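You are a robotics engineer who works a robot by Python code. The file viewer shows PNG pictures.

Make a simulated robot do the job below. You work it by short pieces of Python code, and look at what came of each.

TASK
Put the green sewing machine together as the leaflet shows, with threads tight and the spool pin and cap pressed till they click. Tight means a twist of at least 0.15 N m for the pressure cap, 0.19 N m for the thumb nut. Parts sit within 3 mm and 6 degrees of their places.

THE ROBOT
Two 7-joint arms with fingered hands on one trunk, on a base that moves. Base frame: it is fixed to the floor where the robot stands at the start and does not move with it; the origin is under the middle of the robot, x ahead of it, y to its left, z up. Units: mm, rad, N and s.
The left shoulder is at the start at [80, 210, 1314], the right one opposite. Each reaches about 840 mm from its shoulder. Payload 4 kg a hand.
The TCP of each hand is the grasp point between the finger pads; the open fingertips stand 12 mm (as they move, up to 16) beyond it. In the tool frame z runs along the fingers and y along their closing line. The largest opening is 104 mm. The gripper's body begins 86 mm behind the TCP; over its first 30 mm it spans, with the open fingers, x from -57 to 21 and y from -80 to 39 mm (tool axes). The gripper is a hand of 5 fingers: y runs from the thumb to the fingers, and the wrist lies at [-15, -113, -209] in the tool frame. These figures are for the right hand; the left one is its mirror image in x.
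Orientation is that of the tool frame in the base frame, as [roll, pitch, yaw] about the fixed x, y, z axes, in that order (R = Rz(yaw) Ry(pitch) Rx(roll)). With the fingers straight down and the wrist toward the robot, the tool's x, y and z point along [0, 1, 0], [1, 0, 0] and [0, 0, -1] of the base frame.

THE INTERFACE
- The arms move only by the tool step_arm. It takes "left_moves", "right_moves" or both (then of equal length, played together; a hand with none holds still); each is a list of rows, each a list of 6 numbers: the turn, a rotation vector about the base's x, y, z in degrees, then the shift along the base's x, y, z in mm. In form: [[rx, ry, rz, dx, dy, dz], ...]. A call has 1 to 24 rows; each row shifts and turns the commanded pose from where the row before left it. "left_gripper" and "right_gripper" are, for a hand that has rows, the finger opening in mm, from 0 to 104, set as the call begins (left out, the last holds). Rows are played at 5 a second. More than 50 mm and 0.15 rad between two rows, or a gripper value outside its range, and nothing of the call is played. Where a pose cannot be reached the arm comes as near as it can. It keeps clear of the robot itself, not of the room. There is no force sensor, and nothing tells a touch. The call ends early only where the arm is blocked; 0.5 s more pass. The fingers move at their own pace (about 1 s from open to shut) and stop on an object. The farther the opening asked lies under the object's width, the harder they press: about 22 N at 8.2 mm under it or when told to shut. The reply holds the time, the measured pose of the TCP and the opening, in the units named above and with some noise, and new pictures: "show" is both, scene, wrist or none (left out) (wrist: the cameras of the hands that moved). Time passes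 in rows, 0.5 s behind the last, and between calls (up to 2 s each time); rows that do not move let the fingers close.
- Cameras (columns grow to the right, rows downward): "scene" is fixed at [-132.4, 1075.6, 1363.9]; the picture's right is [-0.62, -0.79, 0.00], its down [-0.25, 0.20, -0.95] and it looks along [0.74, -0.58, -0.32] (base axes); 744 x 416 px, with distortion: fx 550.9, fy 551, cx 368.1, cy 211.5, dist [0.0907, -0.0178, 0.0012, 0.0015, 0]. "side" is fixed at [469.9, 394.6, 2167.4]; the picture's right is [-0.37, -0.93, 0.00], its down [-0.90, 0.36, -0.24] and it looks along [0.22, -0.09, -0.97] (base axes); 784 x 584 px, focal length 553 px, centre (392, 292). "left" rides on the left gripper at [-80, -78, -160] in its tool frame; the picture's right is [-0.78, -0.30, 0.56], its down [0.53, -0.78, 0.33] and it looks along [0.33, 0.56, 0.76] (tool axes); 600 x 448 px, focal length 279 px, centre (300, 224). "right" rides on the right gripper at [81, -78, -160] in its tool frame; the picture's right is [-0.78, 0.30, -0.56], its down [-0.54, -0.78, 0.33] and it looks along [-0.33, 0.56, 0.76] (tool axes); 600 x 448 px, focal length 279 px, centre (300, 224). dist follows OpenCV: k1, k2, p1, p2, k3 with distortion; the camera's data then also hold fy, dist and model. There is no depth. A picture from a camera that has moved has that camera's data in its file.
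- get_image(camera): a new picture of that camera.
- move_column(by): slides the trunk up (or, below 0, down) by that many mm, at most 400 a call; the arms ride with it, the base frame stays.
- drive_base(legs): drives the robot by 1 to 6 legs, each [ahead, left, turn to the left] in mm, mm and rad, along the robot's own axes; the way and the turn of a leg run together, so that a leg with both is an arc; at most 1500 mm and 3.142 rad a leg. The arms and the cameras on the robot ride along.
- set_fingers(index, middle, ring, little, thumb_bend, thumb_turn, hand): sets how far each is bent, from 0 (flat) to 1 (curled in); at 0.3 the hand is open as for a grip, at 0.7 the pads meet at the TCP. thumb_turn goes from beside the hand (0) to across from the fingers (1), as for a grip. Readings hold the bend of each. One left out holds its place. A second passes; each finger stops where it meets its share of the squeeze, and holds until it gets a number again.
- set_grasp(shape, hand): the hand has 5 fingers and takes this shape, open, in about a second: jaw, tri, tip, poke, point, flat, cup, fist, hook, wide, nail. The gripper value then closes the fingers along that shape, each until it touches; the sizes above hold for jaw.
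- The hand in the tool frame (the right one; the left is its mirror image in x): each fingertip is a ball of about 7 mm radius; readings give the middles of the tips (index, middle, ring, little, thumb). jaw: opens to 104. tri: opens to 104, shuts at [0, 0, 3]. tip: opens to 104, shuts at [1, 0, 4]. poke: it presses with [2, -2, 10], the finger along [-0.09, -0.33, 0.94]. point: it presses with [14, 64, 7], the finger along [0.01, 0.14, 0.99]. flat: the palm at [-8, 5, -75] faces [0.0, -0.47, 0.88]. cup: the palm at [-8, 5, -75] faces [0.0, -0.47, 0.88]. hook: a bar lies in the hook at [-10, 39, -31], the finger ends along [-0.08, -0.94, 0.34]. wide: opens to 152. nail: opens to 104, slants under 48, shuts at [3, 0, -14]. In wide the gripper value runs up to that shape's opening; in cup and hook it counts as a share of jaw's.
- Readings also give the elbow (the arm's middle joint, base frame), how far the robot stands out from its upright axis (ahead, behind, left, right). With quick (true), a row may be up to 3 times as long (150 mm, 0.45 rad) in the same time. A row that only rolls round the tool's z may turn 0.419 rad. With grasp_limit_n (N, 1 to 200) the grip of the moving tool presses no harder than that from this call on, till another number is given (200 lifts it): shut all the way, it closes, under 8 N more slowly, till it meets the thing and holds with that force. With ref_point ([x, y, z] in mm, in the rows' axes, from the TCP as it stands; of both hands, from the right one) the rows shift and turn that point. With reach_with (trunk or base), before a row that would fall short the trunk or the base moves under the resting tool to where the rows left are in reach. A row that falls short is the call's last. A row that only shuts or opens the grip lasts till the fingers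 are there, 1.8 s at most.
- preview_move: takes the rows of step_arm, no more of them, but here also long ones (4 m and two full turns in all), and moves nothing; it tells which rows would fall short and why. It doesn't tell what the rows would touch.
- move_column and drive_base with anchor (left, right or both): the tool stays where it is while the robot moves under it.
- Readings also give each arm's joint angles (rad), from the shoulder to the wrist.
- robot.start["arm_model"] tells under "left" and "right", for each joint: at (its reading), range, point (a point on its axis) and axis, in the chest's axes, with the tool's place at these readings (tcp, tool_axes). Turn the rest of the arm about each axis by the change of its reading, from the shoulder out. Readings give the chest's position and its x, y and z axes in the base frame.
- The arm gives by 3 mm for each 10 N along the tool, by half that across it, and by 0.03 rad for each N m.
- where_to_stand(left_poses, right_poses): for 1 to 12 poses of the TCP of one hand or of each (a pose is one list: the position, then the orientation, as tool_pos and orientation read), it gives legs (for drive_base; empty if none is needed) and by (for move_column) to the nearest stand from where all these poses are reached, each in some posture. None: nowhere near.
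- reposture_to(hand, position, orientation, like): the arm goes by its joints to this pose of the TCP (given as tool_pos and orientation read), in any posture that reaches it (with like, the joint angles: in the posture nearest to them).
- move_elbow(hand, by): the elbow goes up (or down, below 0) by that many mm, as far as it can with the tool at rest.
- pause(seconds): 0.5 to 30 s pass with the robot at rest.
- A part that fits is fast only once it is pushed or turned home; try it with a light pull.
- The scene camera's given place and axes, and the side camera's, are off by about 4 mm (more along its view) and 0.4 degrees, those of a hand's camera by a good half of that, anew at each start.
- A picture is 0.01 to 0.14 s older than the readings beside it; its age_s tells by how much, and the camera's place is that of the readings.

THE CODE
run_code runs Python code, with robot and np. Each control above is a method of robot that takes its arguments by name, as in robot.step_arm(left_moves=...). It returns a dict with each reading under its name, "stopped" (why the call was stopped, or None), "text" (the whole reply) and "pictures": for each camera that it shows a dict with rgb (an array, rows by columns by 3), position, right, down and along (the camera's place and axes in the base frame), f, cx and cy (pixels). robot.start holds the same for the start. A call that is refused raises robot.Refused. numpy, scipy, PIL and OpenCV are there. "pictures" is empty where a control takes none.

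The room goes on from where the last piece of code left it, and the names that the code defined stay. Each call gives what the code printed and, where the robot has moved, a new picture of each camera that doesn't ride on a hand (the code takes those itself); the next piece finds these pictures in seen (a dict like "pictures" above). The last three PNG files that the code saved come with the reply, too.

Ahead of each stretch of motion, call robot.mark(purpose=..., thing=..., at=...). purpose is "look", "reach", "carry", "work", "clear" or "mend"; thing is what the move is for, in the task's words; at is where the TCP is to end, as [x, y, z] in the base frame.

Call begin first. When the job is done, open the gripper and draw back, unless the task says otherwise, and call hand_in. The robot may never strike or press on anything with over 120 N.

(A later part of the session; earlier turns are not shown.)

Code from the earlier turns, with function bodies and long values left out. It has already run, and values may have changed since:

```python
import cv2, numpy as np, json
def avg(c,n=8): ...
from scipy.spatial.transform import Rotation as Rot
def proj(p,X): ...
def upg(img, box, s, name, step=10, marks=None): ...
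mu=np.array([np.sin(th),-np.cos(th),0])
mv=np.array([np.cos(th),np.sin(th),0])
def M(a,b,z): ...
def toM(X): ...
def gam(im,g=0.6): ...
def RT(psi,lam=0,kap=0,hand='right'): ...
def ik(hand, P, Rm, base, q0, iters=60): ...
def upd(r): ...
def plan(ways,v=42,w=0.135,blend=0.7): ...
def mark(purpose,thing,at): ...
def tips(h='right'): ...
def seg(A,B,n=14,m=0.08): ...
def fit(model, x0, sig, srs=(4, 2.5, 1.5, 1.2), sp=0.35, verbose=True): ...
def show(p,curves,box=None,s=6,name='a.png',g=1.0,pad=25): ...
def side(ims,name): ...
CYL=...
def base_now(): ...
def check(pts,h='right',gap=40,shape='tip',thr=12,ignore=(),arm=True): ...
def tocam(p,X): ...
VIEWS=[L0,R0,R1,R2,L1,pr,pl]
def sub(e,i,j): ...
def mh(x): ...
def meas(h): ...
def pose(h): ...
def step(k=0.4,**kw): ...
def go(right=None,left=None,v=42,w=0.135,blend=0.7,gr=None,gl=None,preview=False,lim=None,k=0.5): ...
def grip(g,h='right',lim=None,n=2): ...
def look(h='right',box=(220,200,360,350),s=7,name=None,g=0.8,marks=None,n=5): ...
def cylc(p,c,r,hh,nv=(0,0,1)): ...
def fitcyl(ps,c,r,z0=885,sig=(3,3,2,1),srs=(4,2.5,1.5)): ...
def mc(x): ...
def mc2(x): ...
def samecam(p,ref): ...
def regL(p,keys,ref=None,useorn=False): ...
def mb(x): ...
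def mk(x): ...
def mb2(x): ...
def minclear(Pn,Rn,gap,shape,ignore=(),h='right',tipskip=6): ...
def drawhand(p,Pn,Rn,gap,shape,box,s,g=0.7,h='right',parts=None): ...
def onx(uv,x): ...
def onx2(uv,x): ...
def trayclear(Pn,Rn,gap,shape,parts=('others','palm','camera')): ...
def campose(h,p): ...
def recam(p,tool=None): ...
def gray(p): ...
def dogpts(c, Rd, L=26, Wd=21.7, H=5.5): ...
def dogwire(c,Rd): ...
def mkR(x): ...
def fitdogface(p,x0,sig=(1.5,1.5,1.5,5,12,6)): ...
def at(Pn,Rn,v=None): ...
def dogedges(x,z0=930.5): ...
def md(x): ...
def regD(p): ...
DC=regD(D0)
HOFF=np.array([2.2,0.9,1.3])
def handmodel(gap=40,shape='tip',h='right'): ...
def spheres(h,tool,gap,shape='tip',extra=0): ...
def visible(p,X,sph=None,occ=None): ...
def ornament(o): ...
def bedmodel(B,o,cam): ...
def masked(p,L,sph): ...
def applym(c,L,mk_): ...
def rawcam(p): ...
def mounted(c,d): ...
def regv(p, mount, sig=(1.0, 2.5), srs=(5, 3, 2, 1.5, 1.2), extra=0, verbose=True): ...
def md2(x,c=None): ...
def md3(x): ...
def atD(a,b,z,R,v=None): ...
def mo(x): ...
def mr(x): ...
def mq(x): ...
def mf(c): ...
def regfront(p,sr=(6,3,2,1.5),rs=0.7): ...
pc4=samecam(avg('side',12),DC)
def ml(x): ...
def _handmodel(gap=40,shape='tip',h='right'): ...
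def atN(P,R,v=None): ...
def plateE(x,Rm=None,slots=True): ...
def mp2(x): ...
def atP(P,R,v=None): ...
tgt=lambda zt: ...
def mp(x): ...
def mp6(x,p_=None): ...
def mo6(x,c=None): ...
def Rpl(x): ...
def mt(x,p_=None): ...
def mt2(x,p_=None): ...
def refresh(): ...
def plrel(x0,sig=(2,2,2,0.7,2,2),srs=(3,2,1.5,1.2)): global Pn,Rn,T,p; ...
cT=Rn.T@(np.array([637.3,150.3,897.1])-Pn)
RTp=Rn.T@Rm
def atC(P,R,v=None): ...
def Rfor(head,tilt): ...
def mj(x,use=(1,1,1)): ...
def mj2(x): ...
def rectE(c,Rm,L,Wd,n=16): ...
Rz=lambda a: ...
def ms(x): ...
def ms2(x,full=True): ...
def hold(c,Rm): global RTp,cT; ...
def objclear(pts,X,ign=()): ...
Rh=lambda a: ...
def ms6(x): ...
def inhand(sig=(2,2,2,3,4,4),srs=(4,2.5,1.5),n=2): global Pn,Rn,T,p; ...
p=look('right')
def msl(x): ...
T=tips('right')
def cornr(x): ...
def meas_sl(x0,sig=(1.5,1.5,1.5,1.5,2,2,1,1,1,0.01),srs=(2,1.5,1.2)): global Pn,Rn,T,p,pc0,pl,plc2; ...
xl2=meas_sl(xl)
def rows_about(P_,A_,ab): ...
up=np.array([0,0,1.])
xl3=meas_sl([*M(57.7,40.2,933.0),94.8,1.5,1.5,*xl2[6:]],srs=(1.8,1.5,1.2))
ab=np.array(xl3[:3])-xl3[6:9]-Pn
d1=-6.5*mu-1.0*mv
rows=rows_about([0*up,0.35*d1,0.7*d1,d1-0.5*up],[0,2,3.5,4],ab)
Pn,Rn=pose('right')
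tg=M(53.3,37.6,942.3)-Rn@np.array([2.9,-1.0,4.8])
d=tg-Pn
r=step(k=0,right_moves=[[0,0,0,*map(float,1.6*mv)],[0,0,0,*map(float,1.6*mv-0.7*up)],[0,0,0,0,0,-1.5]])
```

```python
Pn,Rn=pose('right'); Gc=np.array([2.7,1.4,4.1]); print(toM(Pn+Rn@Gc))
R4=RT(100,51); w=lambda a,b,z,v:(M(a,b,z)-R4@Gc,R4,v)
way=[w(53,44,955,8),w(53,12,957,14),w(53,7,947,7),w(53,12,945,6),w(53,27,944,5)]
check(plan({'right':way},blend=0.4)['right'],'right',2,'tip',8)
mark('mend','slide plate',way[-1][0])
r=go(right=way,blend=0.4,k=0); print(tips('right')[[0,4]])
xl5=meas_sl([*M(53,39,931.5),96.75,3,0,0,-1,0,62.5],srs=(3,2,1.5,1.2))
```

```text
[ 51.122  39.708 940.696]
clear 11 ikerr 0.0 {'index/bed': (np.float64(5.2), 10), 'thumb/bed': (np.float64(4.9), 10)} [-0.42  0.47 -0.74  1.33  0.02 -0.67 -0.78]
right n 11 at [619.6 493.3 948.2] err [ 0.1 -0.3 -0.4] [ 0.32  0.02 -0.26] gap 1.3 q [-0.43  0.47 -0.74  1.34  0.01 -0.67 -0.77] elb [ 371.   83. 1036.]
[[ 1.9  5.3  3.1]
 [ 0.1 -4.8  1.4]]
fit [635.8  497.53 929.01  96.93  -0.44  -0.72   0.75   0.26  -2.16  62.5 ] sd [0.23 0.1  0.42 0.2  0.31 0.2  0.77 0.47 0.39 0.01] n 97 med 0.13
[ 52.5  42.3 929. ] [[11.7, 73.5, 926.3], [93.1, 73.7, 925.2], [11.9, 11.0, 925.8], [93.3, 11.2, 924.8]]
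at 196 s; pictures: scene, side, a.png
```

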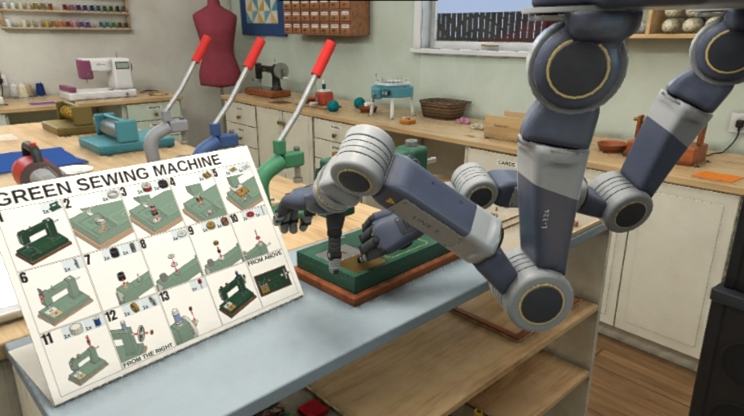

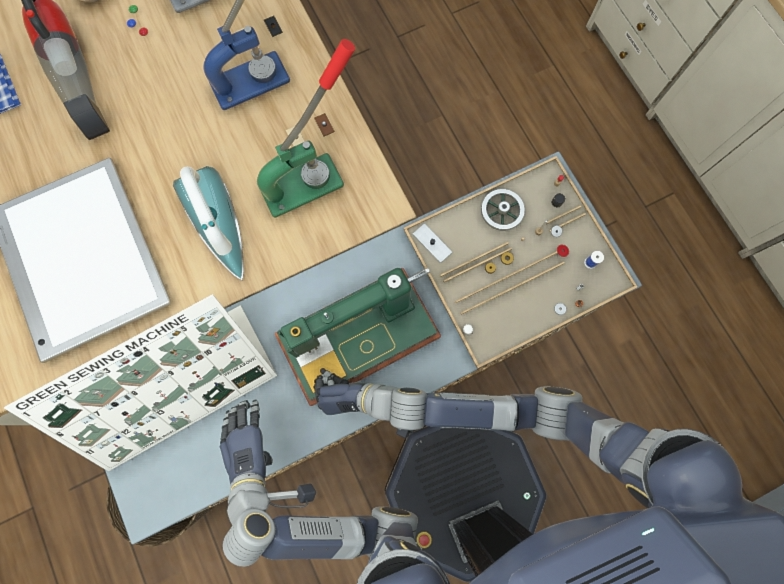

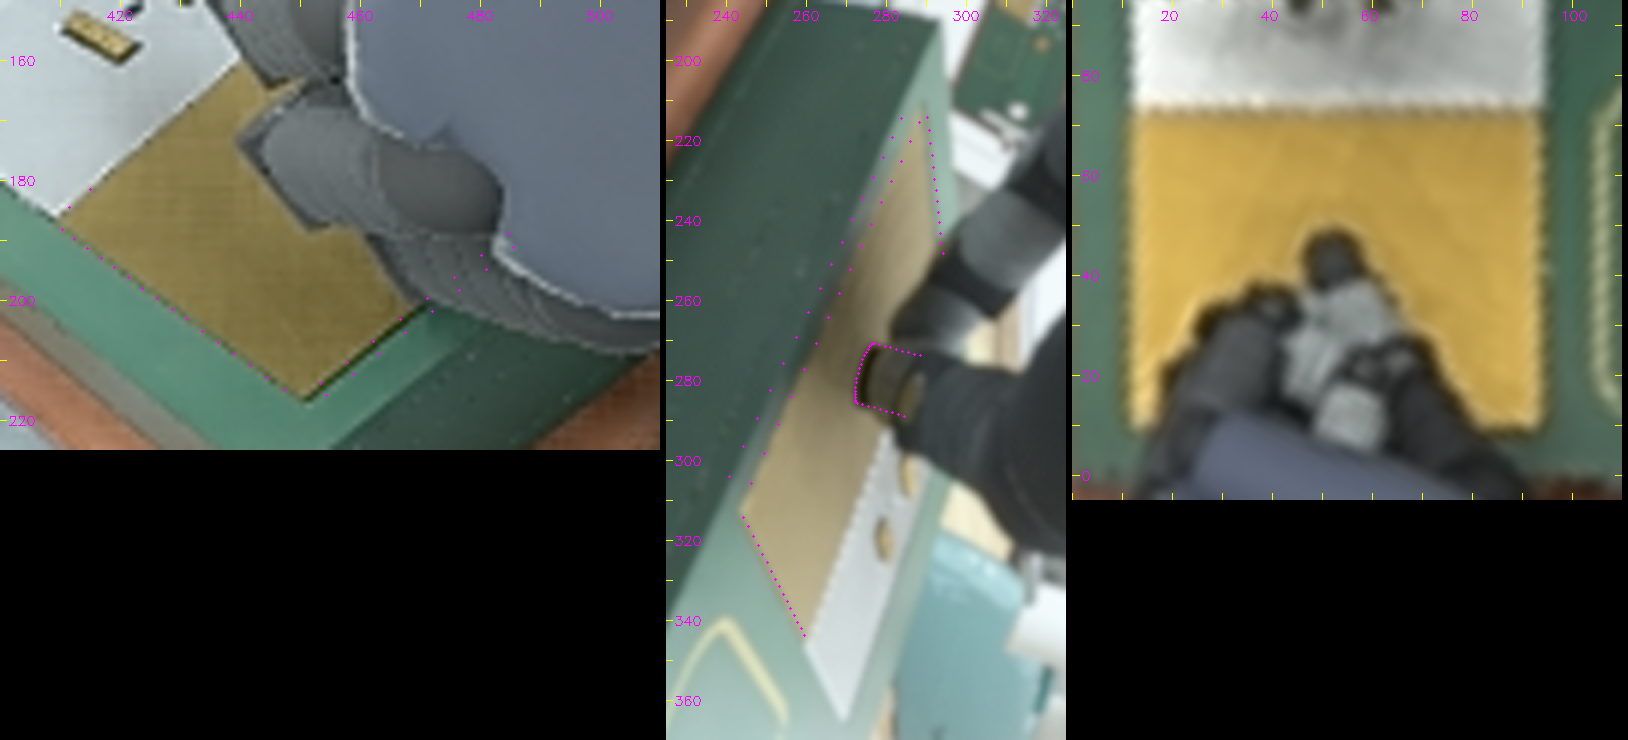

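```python
pl=look('left',n=8); upg(gam(pl['rgb'],0.55),(295,0,430,135),8,'a.png')
psc=avg('scene',10); a=upg(psc['rgb'],(15,260,105,345),8,None); pcs=samecam(avg('side',12),DC); u=proj(pcs,M(25,102,1105))[0].astype(int); b=upg(gam(pcs['rgb'],0.7),(u[0]-22,u[1]-25,u[0]+28,u[1]+25),14,None); side([a,b],'b.png')
for i,v in enumerate(VIEWS[:6]): print(i,v['position'].round(),proj(v,M(25,102,1080)).round(),tocam(v,M(25,102,1080)).round())
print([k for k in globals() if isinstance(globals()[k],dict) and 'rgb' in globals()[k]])
```

```text
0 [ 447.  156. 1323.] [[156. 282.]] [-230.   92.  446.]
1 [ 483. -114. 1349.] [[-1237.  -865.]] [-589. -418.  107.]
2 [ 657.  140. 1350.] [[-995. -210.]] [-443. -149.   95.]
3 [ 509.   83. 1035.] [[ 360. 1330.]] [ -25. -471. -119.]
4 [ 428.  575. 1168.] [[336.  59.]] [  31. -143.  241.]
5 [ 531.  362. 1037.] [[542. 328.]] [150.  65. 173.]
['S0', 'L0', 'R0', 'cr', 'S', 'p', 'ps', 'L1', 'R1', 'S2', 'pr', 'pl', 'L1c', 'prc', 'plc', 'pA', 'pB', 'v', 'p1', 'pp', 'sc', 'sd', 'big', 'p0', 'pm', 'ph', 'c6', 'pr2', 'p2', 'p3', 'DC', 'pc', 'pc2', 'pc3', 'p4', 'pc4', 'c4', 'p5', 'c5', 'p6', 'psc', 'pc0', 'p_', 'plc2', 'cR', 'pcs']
at 196 s; pictures: a.png, b.png
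```

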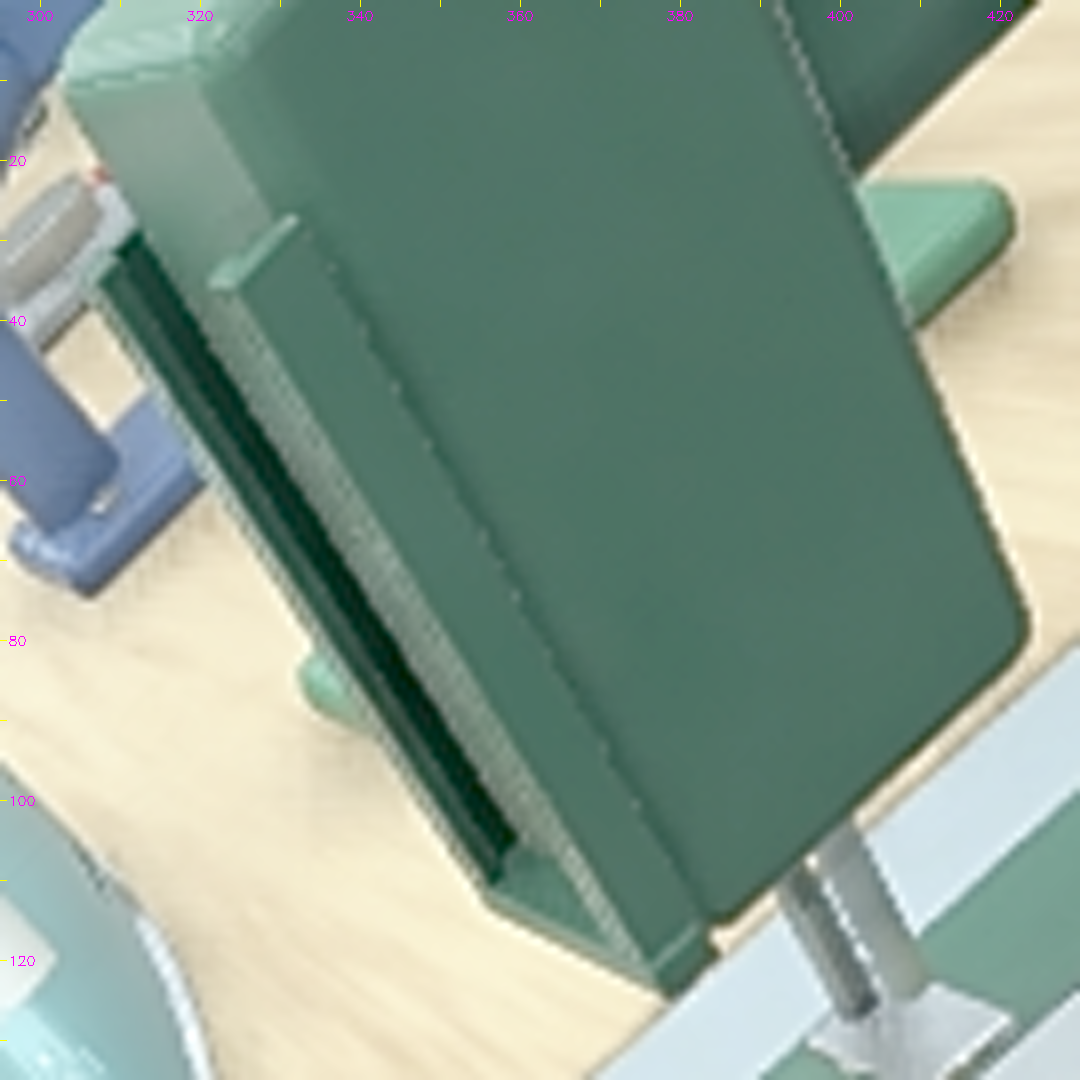

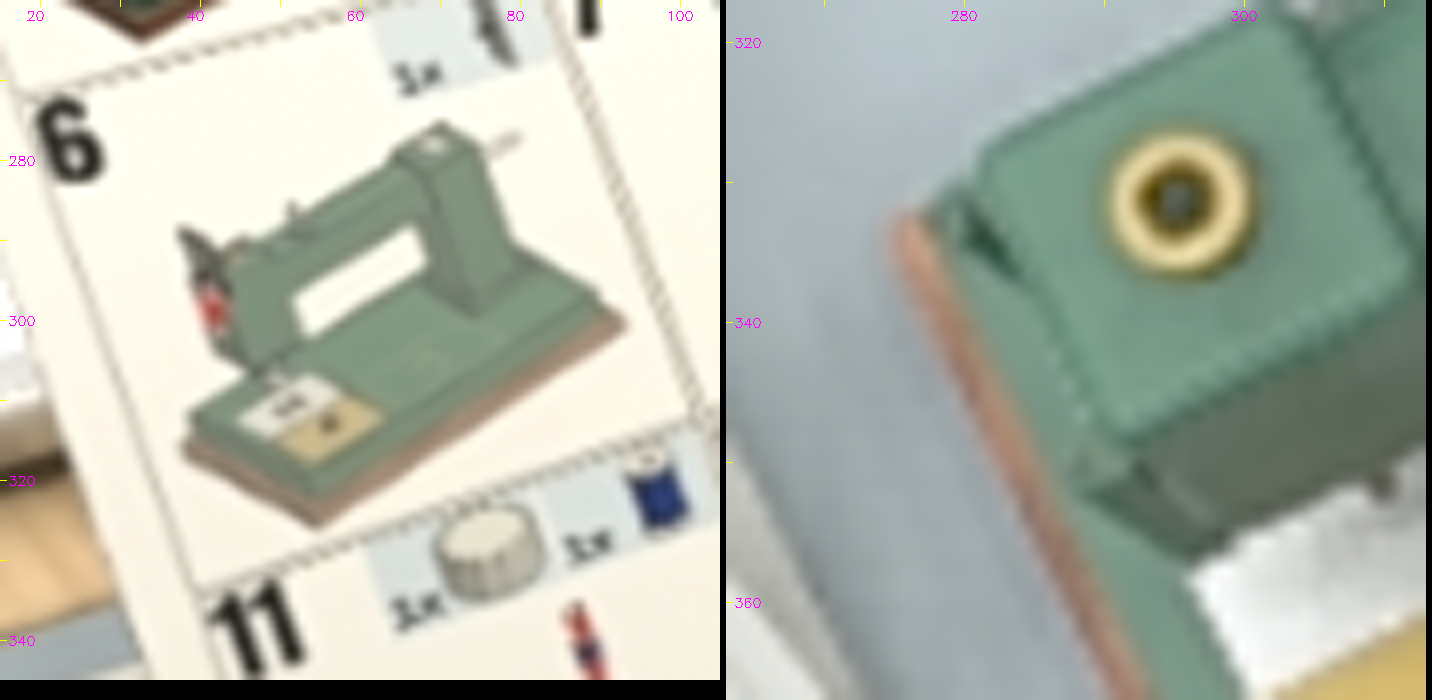

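```python
print(RT(52,0,-70).round(2))
def eul(R): return Rot.from_matrix(R).as_euler('xyz').tolist()
def reach(P,R,h='right'):
    r=robot.where_to_stand(**{h+'_poses':[[*map(float,P),*eul(R)]]}); return r['text'][:140].replace('\n',' ')
for lam in (0,15,30,45):
    w_=at(M(26,102,1200),RT(96.75,lam)); q,e,el=ik('right',*w_,base_now(),[0,0.6,-0.9,1.2,0.2,-0.8,-0.8]); print(lam,round(e,3),q.round(2),el.round(),reach(*w_))
for h_ in (30,45,60):
  for kap in (15,25):
    w_=at(M(328,-11,932.3),RT(h_,0,-(90-kap))); q,e,el=ik('right',*w_,base_now(),[0.5,0.3,-0.6,1.6,0.2,0.3,-0.3]); print(h_,kap,round(e,3),q.round(2),el.round(),minclear(*w_,30,'tri'),reach(*w_))
```

```text
[[-0.79  0.21  0.58]
 [ 0.62  0.27  0.74]
 [ 0.    0.94 -0.34]]
0 0.032 [-0.63  1.67 -0.55  0.15  1.09 -1.4  -0.95] [ 504.  214. 1326.] legs: [[0.0, 150.0, 0.0], [0.0, 0.0, 0.262]] by: 0.0
15 0.0 [-0.55  1.49 -0.59  0.6   0.94 -1.36 -0.83] [ 514.  193. 1275.] legs: [[0.0, 150.0, 0.0]] by: 0.0
30 0.0 [-0.5   1.35 -0.66  0.95  0.75 -1.28 -0.75] [ 516.  173. 1233.] legs: [[0.0, 75.0, 0.0]] by: 0.0
45 0.0 [-0.46  1.22 -0.74  1.18  0.53 -1.19 -0.71] [ 510.  157. 1198.] legs: [] by: 0.0
30 15 0.0 [ 0.76 -0.34 -0.55  1.23 -0.85  1.17  0.55] [ 165.  115. 1036.] (7.4, 'thumb/table') legs: [] by: 0.0
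30 25 0.0 [ 0.13 -0.34 -0.2   1.43 -0.67  0.79  0.54] [ 138.   55. 1037.] (19.2, 'thumb/table') legs: [] by: 0.0
45 15 0.0 [ 0.32 -0.15 -0.22  1.15 -0.87  1.25  0.75] [ 196.   59. 1019.] (2.1, 'wrist/table') legs: [] by: 0.0
45 25 0.0 [ 0.16 -0.21 -0.07  1.36 -1.04  1.05  0.92] [ 175.   55. 1024.] (18.2, 'others/bed') legs: [] by: 0.0
60 15 0.0 [-0.28  0.04  0.46  1.   -1.08  1.49  0.95] [ 248.   50. 1013.] (-20.1, 'wrist/table') legs: [] by: -100.0
60 25 0.0 [ 0.4  -0.03 -0.2   1.21 -1.25  1.35  1.11] [ 229.   51. 1014.] (8.1, 'wrist/table') legs: [] by: 0.0
at 196 s; pictures: scene, side
```

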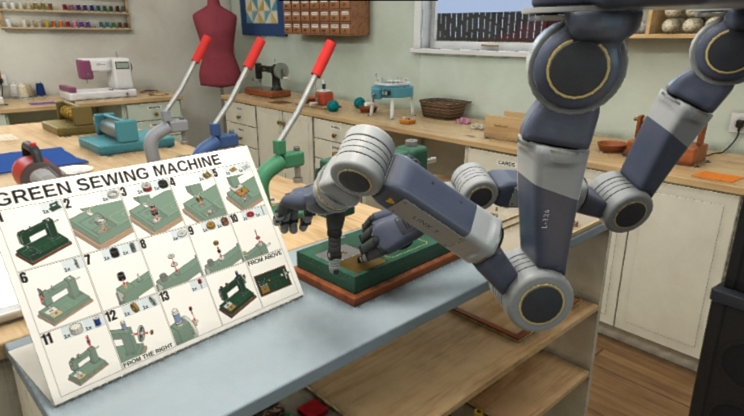

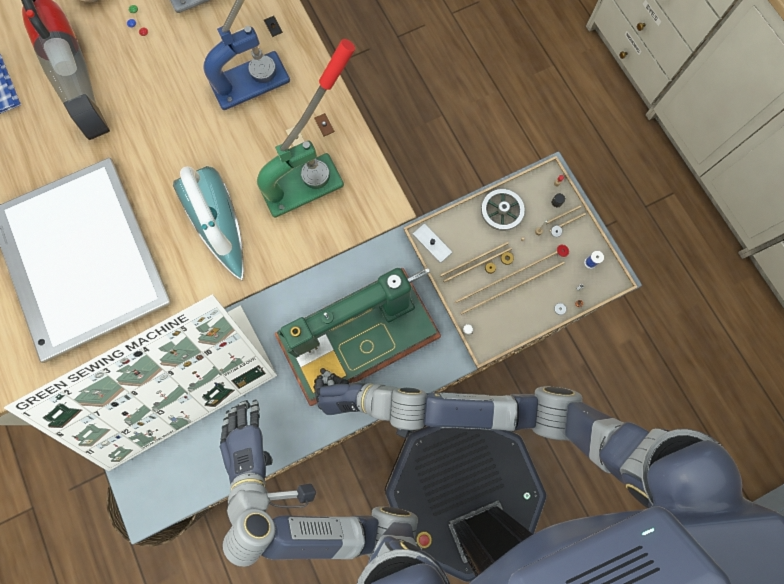

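```python
for k in ('spk',): CYL.pop(k,None)
CYL['sknob']=[*M(53,41,0)[:2],6,930,941]
Pn,Rn=pose('right'); FK=np.array([835,150,902.])
way=[(Pn-18*mv+[0,0,16],Rn,16),(Pn-50*mv+90*mu+[0,0,50],RT(92,40),42),at([600,190,1005],RT(72,20),45),at([740,115,985],RT(55,5),45),at(FK+[-4,-3,32],RT(45,0),30)]
pts=go(right=way,preview=True)['right']; check(pts,'right',2,'tip',16); check([way[-1][:2]],'right',104,'tri',16)
for psi in (40,45,50):
    w_=at(M(298.4,17.2,945),RT(psi+51,0)); print(psi,minclear(*w_,28,'tri',ignore=('bed',)),minclear(*at(FK,RT(psi,0)),28,'tri',ignore=('table','fpk')),ik('right',*w_,base_now(),[0.5,0.6,-0.9,1.6,0.2,-1,-0.8])[0].round(2))
```

```text
18 every row is in reach
right 
clear 18 ikerr 0.0 {'index/bed': (np.float64(8.8), 0), 'index/sknob': (np.float64(7.0), 0), 'thumb/bed': (np.float64(8.5), 0), 'thumb/sknob': (np.float64(6.0), 0)} [ 0.07  0.84 -0.2   0.83  0.58 -1.18 -0.77]
clear 1 ikerr 0.0 {} [ 0.13  0.85 -0.34  0.83  0.67 -1.16 -0.73]
40 (-0.3, 'others/pillar') (33.8, 'camera/shaft') [ 0.33  0.68 -0.88  1.36  1.07 -1.45 -0.99]
45 (1.1, 'palm/pillar') (43.9, 'camera/shaft') [ 0.31  0.72 -0.89  1.31  1.12 -1.47 -1.07]
50 (2.1, 'palm/pillar') (54.0, 'camera/shaft') [ 0.3   0.76 -0.91  1.27  1.18 -1.5  -1.15]
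at 196 s; pictures: scene, side
```

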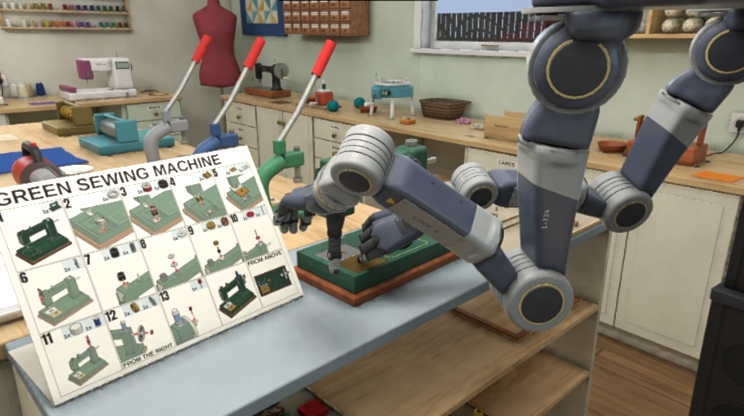

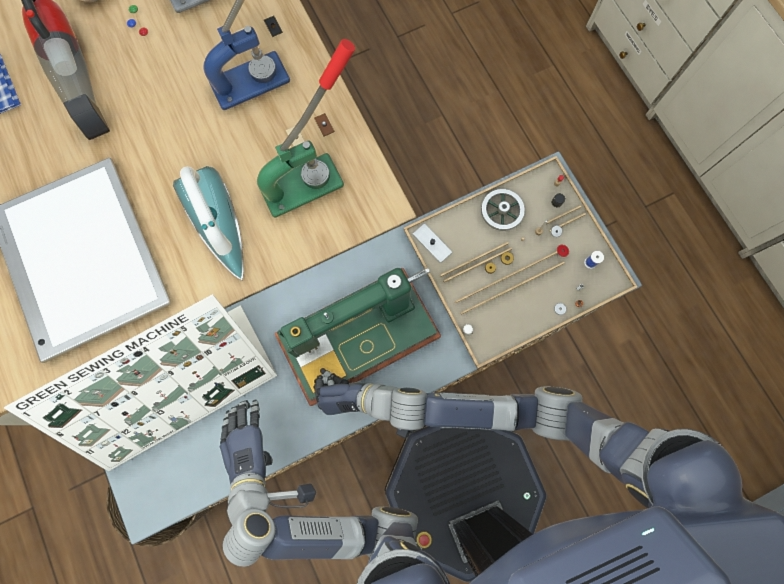

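```python
mark('reach','face plate',at(FK,RT(45,0))[0])
r=go(right=way,gr=60)
r=upd(robot.set_grasp(shape='tri',hand='right')); print(r['right_finger_gap'],tips('right'))
p=look('right'); u=proj(p,FK)[0].astype(int); upg(gam(p['rgb'],0.8),(u[0]-80,u[1]-75,u[0]+90,u[1]+85),7,'a.png',marks=proj(p,np.array([FK])));
```

```text
right n 18 at [830.5 144.4 939.8] err [-1.6  0.   0.5] [ 0.07  0.02 -0.28] gap 60.0 q [ 0.06  0.83 -0.18  0.86  0.56 -1.2  -0.77] elb [ 464.   29. 1096.]
101.1 [[  9.3  58.6   3.1]
 [ -8.8  53.4   4.9]
 [-25.1  -6.4 -54.8]
 [-35.8  -8.3 -61.2]
 [  0.  -59.1   1.7]]
at 201 s; pictures: scene, side, a.png
```

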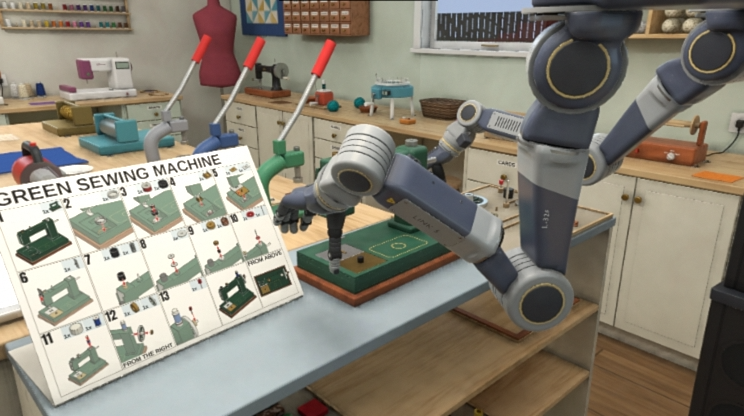

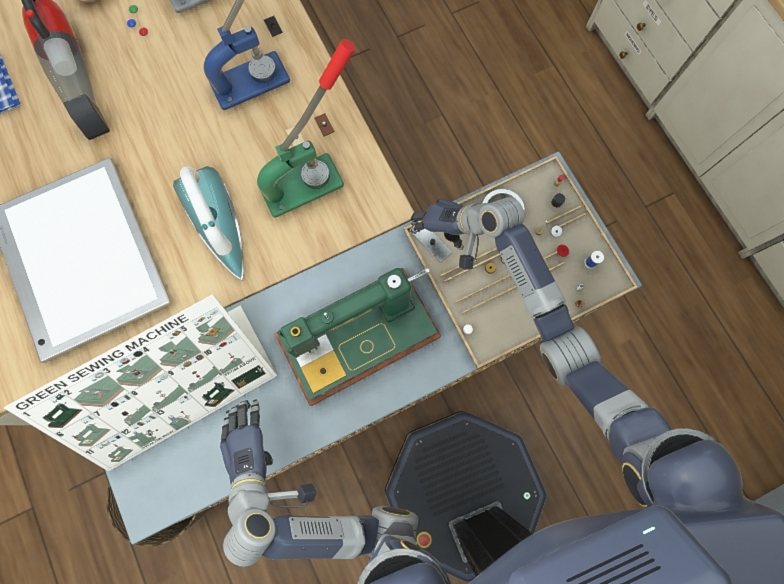

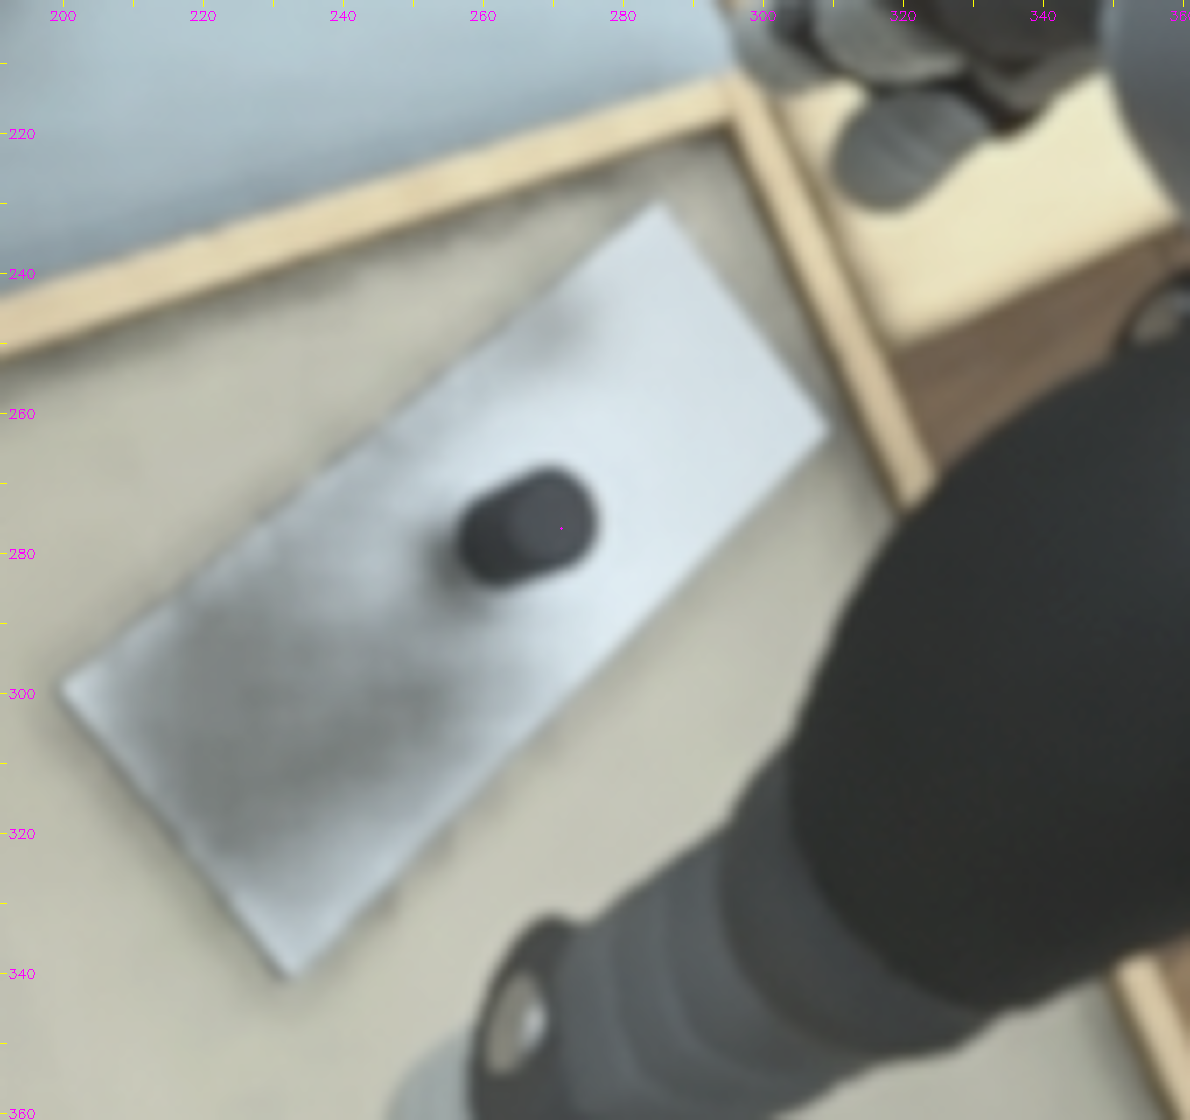

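```python
pcs=samecam(pc4,DC)
def mfo(x):
    E=rectE(x[:3],Rz(x[3]),x[4],x[5]); return [(pcs,E[k]) for k in E]
xo=fit(mfo,[835.3,150.3,888.5,20.9,98,39],[3,3,0.01,2,2,2],srs=(1.5,1.0))
def mf(x,L=None):
    c=np.array(x[:3]); Rm=Rz(x[3]); E=rectE(c,Rm,xo[4],x[4]); kc=c+Rm@[x[7],x[8],x[6]]
    return [(p,E[k]) for k in E]+[(p,e) for e in cylc(p,kc,x[5],x[6])]
xf=fit(mf,[835.3,150.3,889,20.9,39,5.7,13,0,0],[3,3,3,2,1,0.5,2,0.3,0.3],srs=(3,2,1.2))
show(p,[e[1] for e in mf(xf)],s=8,name='a.png',g=0.8,pad=8);
```

```text
fit [835.97 150.84 888.5   20.58  98.84  39.23] sd [0.16 0.16 0.01 0.3  0.31 0.31] n 64 med 0.05
fit [834.14 151.26 889.17  20.89  38.63   5.76  13.22   0.04   0.01] sd [0.13 0.06 0.27 0.11 0.12 0.06 0.34 0.13 0.08] n 119 med 0.08
at 201 s; pictures: a.png
```

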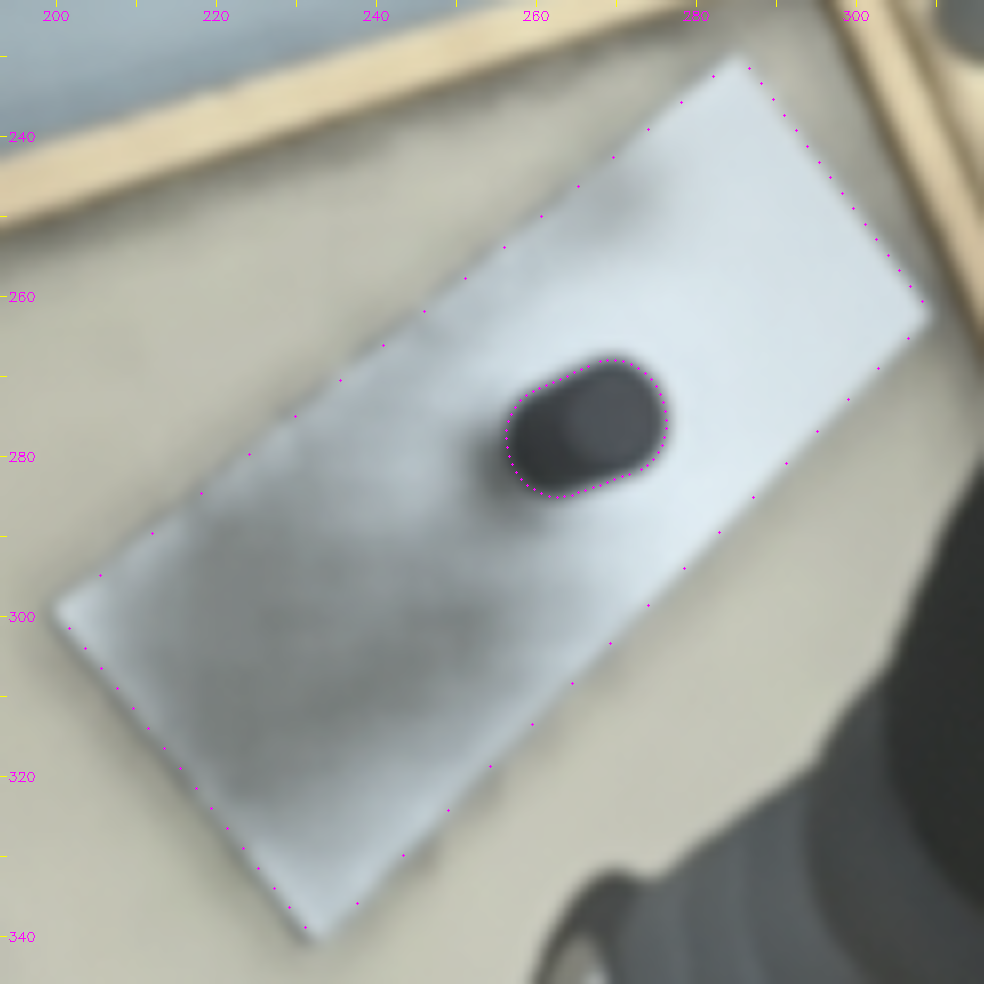

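```python
Gt=np.array([2.4,1.5,5.0]); Rg=RT(45,0); tg=np.array(xf[:3])+[0,0,11]-Rg@Gt
mark('reach','face plate',tg)
r=go(right=[(tg+[0,0,20],Rg,6),(tg+[0,0,1.0],Rg,7)],gr=26,k=0); print(tips('right')[[0,1,4]])
p=look('right'); Pn,Rn=pose('right'); T=tips('right')
def mf2(x):
    c=np.array(x[:3]); Rm=Rpl(x); E=rectE(c,Rm,98.8,38.65); return [(p,sub(E['+y'],0,9)),(p,E['-x']),(p,sub(E['-y'],0,4))]+[(p,e) for e in cylc(p,c+13.2*Rm[:,2],5.76,13.2,Rm[:,2])]
xf2=fit(mf2,[*xf[:4],0,0],[2,2,2,0.5,0.01,0.01],srs=(3,2,1.2))
for i in (0,1,4): print(i,(T[i]+HOFF-Rn.T@(np.array(xf2[:3])-Pn)).round(1))
show(p,[e[1] for e in mf2(xf2)]+[Pn+(T[[0,1,4]]+HOFF)@Rn.T],box=(205,215,345,345),s=7,name='a.png',g=0.8);
```

```text
right n 7 at [835.7 148.3 906.8] err [ 0.9 -0.2  0.6] [ 0.1  -0.09 -0.3 ] gap 27.2 q [ 0.04  0.83 -0.17  0.74  0.58 -1.09 -0.82] elb [ 465.   33. 1100.]
[[  9.7  18.9   3.7]
 [-10.   19.9   4.2]
 [  0.2 -20.4   2.9]]
fit [834.86 151.57 885.31  21.83   0.     0.  ] sd [0.15 0.05 0.3  0.19 0.01 0.01] n 76 med 0.24
0 [  9.8  17.6 -15.9]
1 [ -9.9  18.6 -15.4]
4 [  0.3 -21.7 -16.7]
at 203 s; pictures: scene, side, a.png
```

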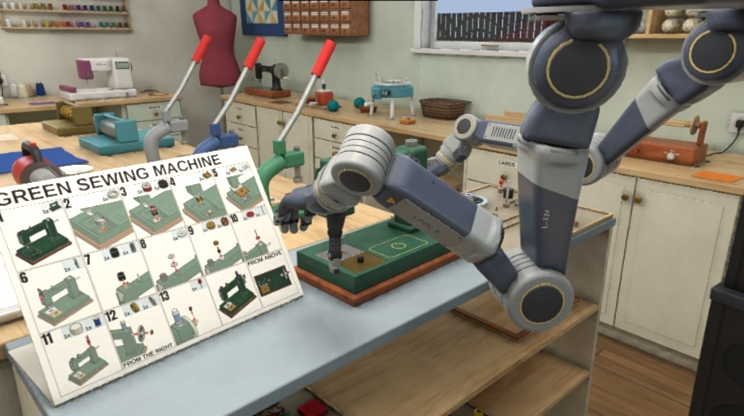

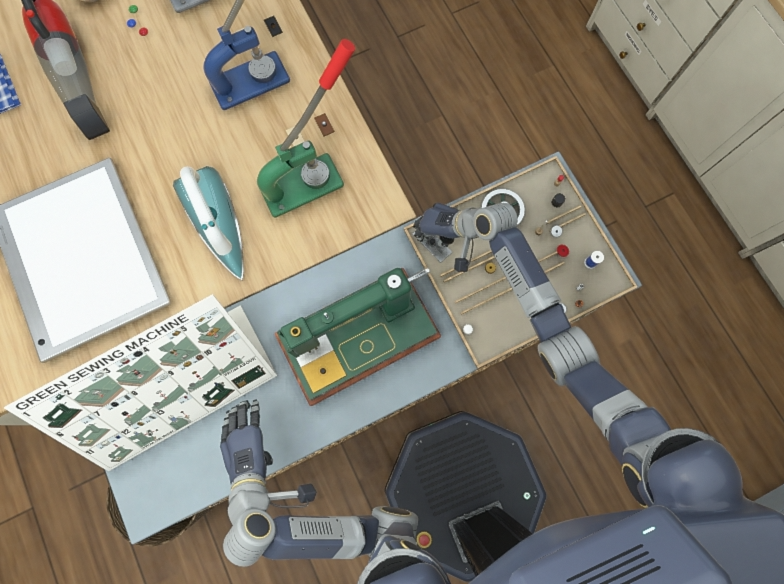

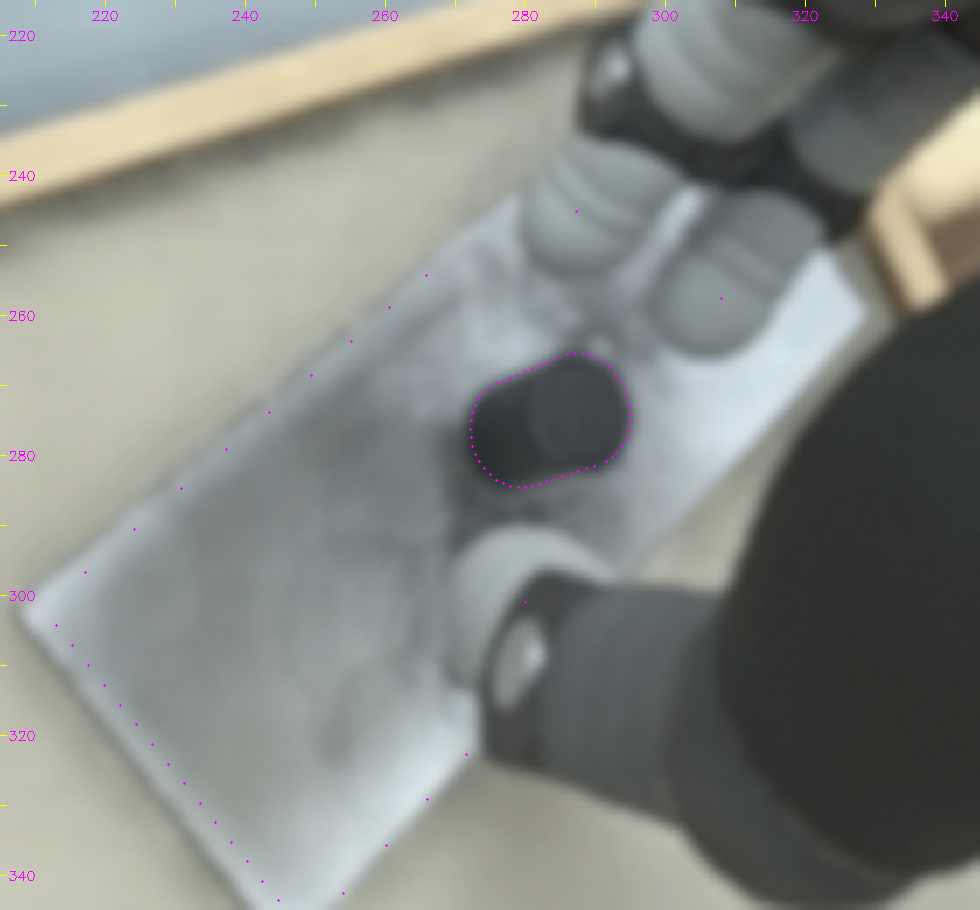

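```python
xf2=fit(mf2,[xf[0]-1.5,xf[1]-0.5,xf[2],20.9,0,0],[2,2,2,0.5,0.01,0.01],srs=(5,3,2,1.2))
for i in (0,1,4): print(i,(T[i]+HOFF-Rn.T@(np.array(xf2[:3])-Pn)).round(1))
show(p,[e[1] for e in mf2(xf2)]+[Pn+(T[[0,1,4]]+HOFF)@Rn.T],box=(205,215,345,355),s=6,name='a.png',g=0.8);
```

```text
fit [831.24 151.38 890.53  21.02   0.    -0.  ] sd [0.12 0.05 0.25 0.14 0.01 0.01] n 79 med 0.12
0 [  7.4  20.3 -10.6]
1 [-12.3  21.3 -10.1]
4 [ -2.1 -19.  -11.4]
at 203 s; pictures: a.png
```

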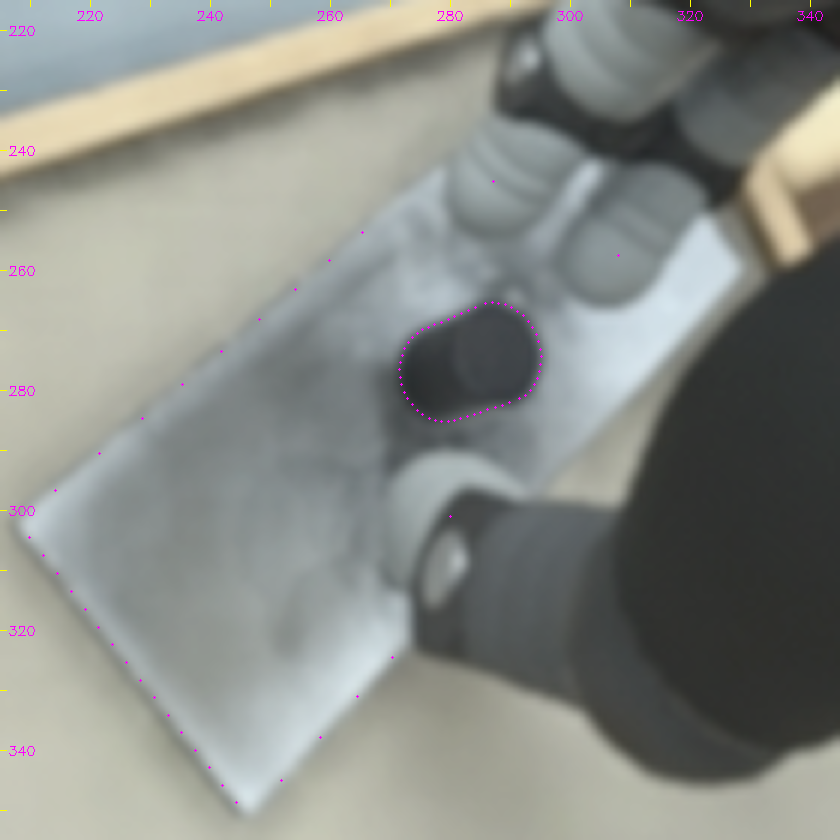

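```python
d=1.8*Rn[:,0]+[0,0,-0.3]
r=step(k=0,right_moves=[[0,0,0,*map(float,d)]])
r=grip(0,lim=6,n=1)
p=look('right'); Pn,Rn=pose('right'); T=tips('right')
xf3=fit(mf2,list(xf2),[2,2,2,2,0.01,0.01],srs=(4,3,2,1.2))
for i in (0,1,4): print(i,(T[i]+HOFF-Rn.T@(np.array(xf3[:3])-Pn)).round(1))
show(p,[e[1] for e in mf2(xf3)]+[Pn+(T[[0,1,4]]+HOFF)@Rn.T],box=(205,215,345,355),s=6,name='a.png',g=0.8);
```

```text
gap 6.3 tips [9.1, 10.7, 4.4] [0.4, -9.4, 3.0] dev [ 1.2 -0.8  0.1]
fit [832.97 153.19 890.37  20.7    0.     0.  ] sd [0.13 0.05 0.27 0.14 0.01 0.01] n 73 med 0.17
0 [ 8.5  9.6 -9.8]
1 [ -9.7   8.5 -10.2]
4 [ -0.2 -10.5 -11.2]
at 205 s; pictures: scene, side, a.png
```

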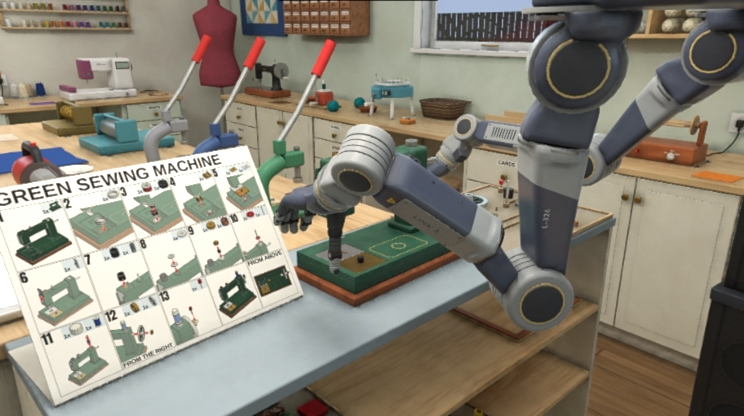

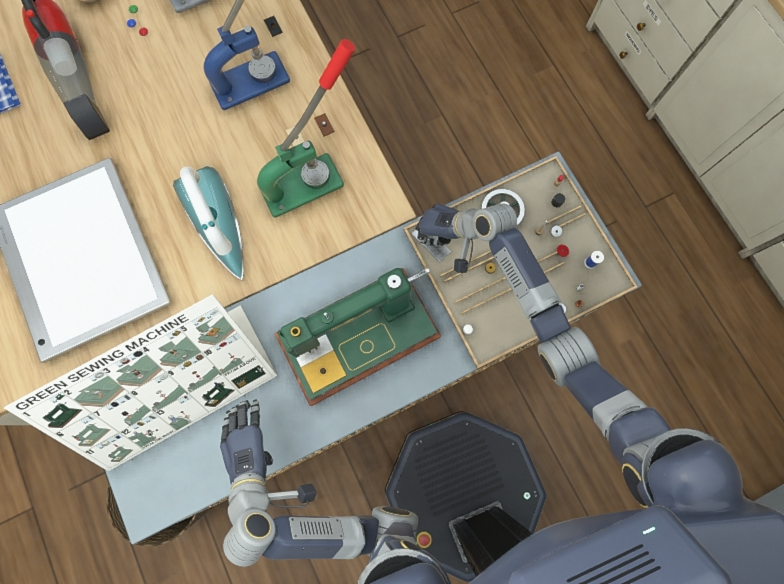

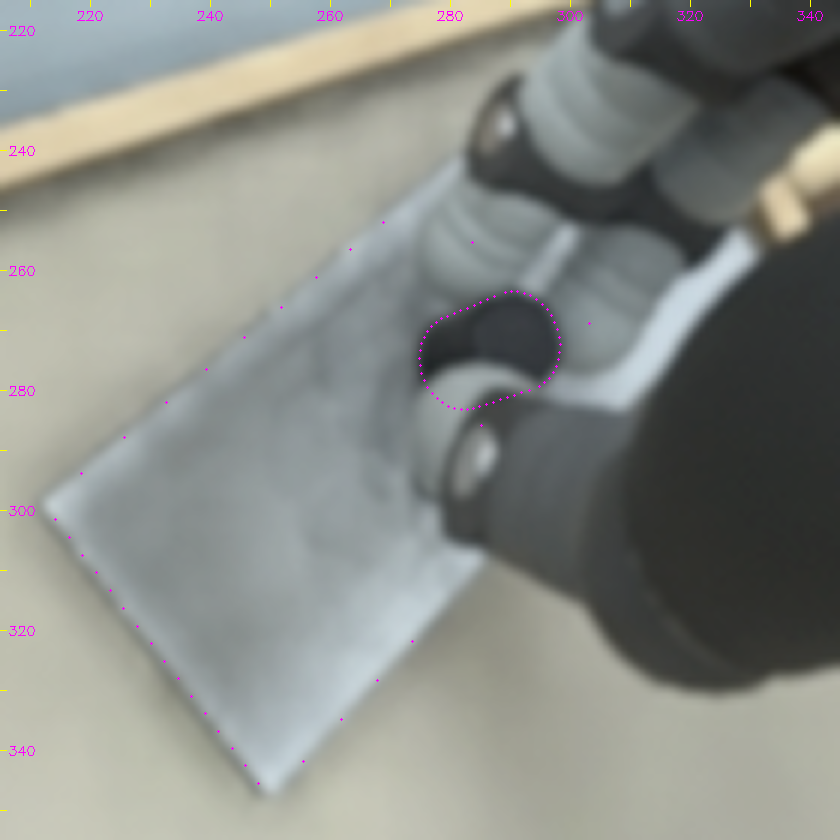

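```python
hold(np.array(xf3[:3])-[0,0,3.5],Rz(20.8)); print(cT)
way=[atC([820,135,930],Rh(23),22),atC([710,105,952],Rh(45),40),atC([612,165,952],Rh(66),38),atC(M(310,3,941),Rh(72),22),atC(M(303.5,10,932.5),Rh(72),7)]
pts=go(right=way,preview=True)['right']; check(pts,'right',8,'tri',14); check(pts[-1:],'right',30,'tri',14)
Xf=[[i*49.4,j*19.4,0] for i in(-1,-0.5,0,0.5,1) for j in(-1,0,1)]; print(objclear(pts[1:-4],Xf,('fpk',)),objclear(pts[-4:],Xf,('bed',)))
```

```text
[ 2.782  2.038 19.003]
15 every row is in reach
right 
clear 15 ikerr 0.0 {'index/fpk': (np.float64(-1.7), 0), 'thumb/fpk': (np.float64(3.0), 0), 'others/fpk': (np.float64(0.3), 0), 'thumb/bed': (np.float64(7.7), 14), 'others/pillar': (np.float64(8.7), 14), 'palm/pillar': (np.float64(8.3), 14), 'index/bed': (np.float64(8.2), 14), 'others/bed': (np.float64(8.2), 14)} [ 0.02  0.56 -0.34  1.35  0.82 -1.68 -1.2 ]
clear 1 ikerr 0.0 {'index/bed': (np.float64(8.2), 0), 'thumb/bed': (np.float64(10.1), 0), 'others/bed': (np.float64(8.2), 0), 'others/pillar': (np.float64(8.7), 0), 'palm/pillar': (np.float64(8.3), 0)} [ 0.    0.56 -0.31  1.35  0.81 -1.69 -1.21]
(15.0, 'bed', 9) (17.7, 'plinth', 3)
at 205 s; pictures: scene, side
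```

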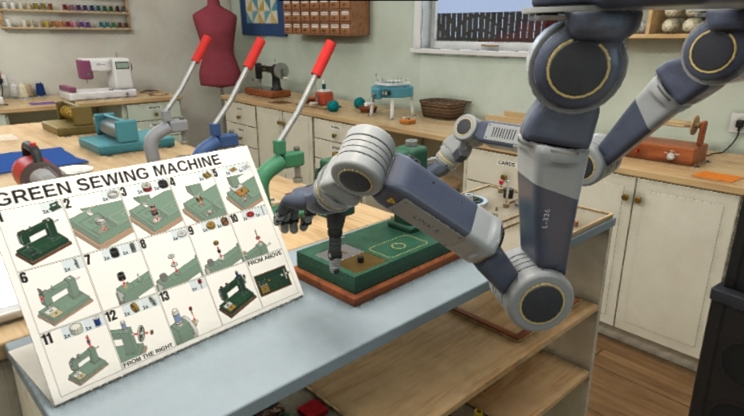

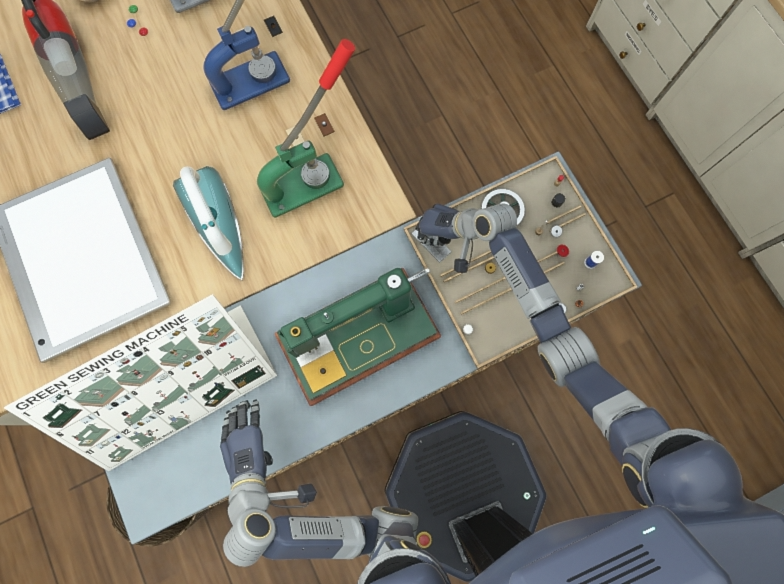

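```python
way=[atC([833,153,898],Rh(20.8),8)]+way
mark('carry','face plate',way[-1][0])
r=go(right=way); print(tips('right')[[0,1,4]])
p=look('right',n=3); Pn,Rn=pose('right'); T=tips('right'); Rw=Rn@RTp
xg=fit(mf2,[*(Pn+Rn@cT+[0,0,3.5]),72,0,0],[2,2,2,3,3,3],srs=(4,3,2,1.2)); print(toM(xg[:3]))
a=show(p,[e[1] for e in mf2(xg)]+[seg(M(240,0.3,930.5),M(317,0.3,930.5),20),seg(M(317,0,930.5),M(317,60,930.5),20)],box=(185,195,365,375),s=5,name='a.png',g=0.8);
```

```text
right n 16 at [636.1 242.8 953. ] err [-0.1  0.1  1.5] [ 0.02  0.25 -0.09] gap 5.8 q [ 0.03  0.57 -0.37  1.35  0.84 -1.68 -1.19] elb [ 401.   35. 1053.]
[[ 9.1 10.7  4.4]
 [-8.2 10.2  3.6]
 [ 0.4 -9.4  3. ]]
fit [632.79 243.51 938.88  69.32  -2.49   1.08] sd [0.19 0.23 0.37 0.26 0.68 0.61] n 71 med 0.34
[304.412   9.474 938.878]
at 208 s; pictures: scene, side, a.png
```

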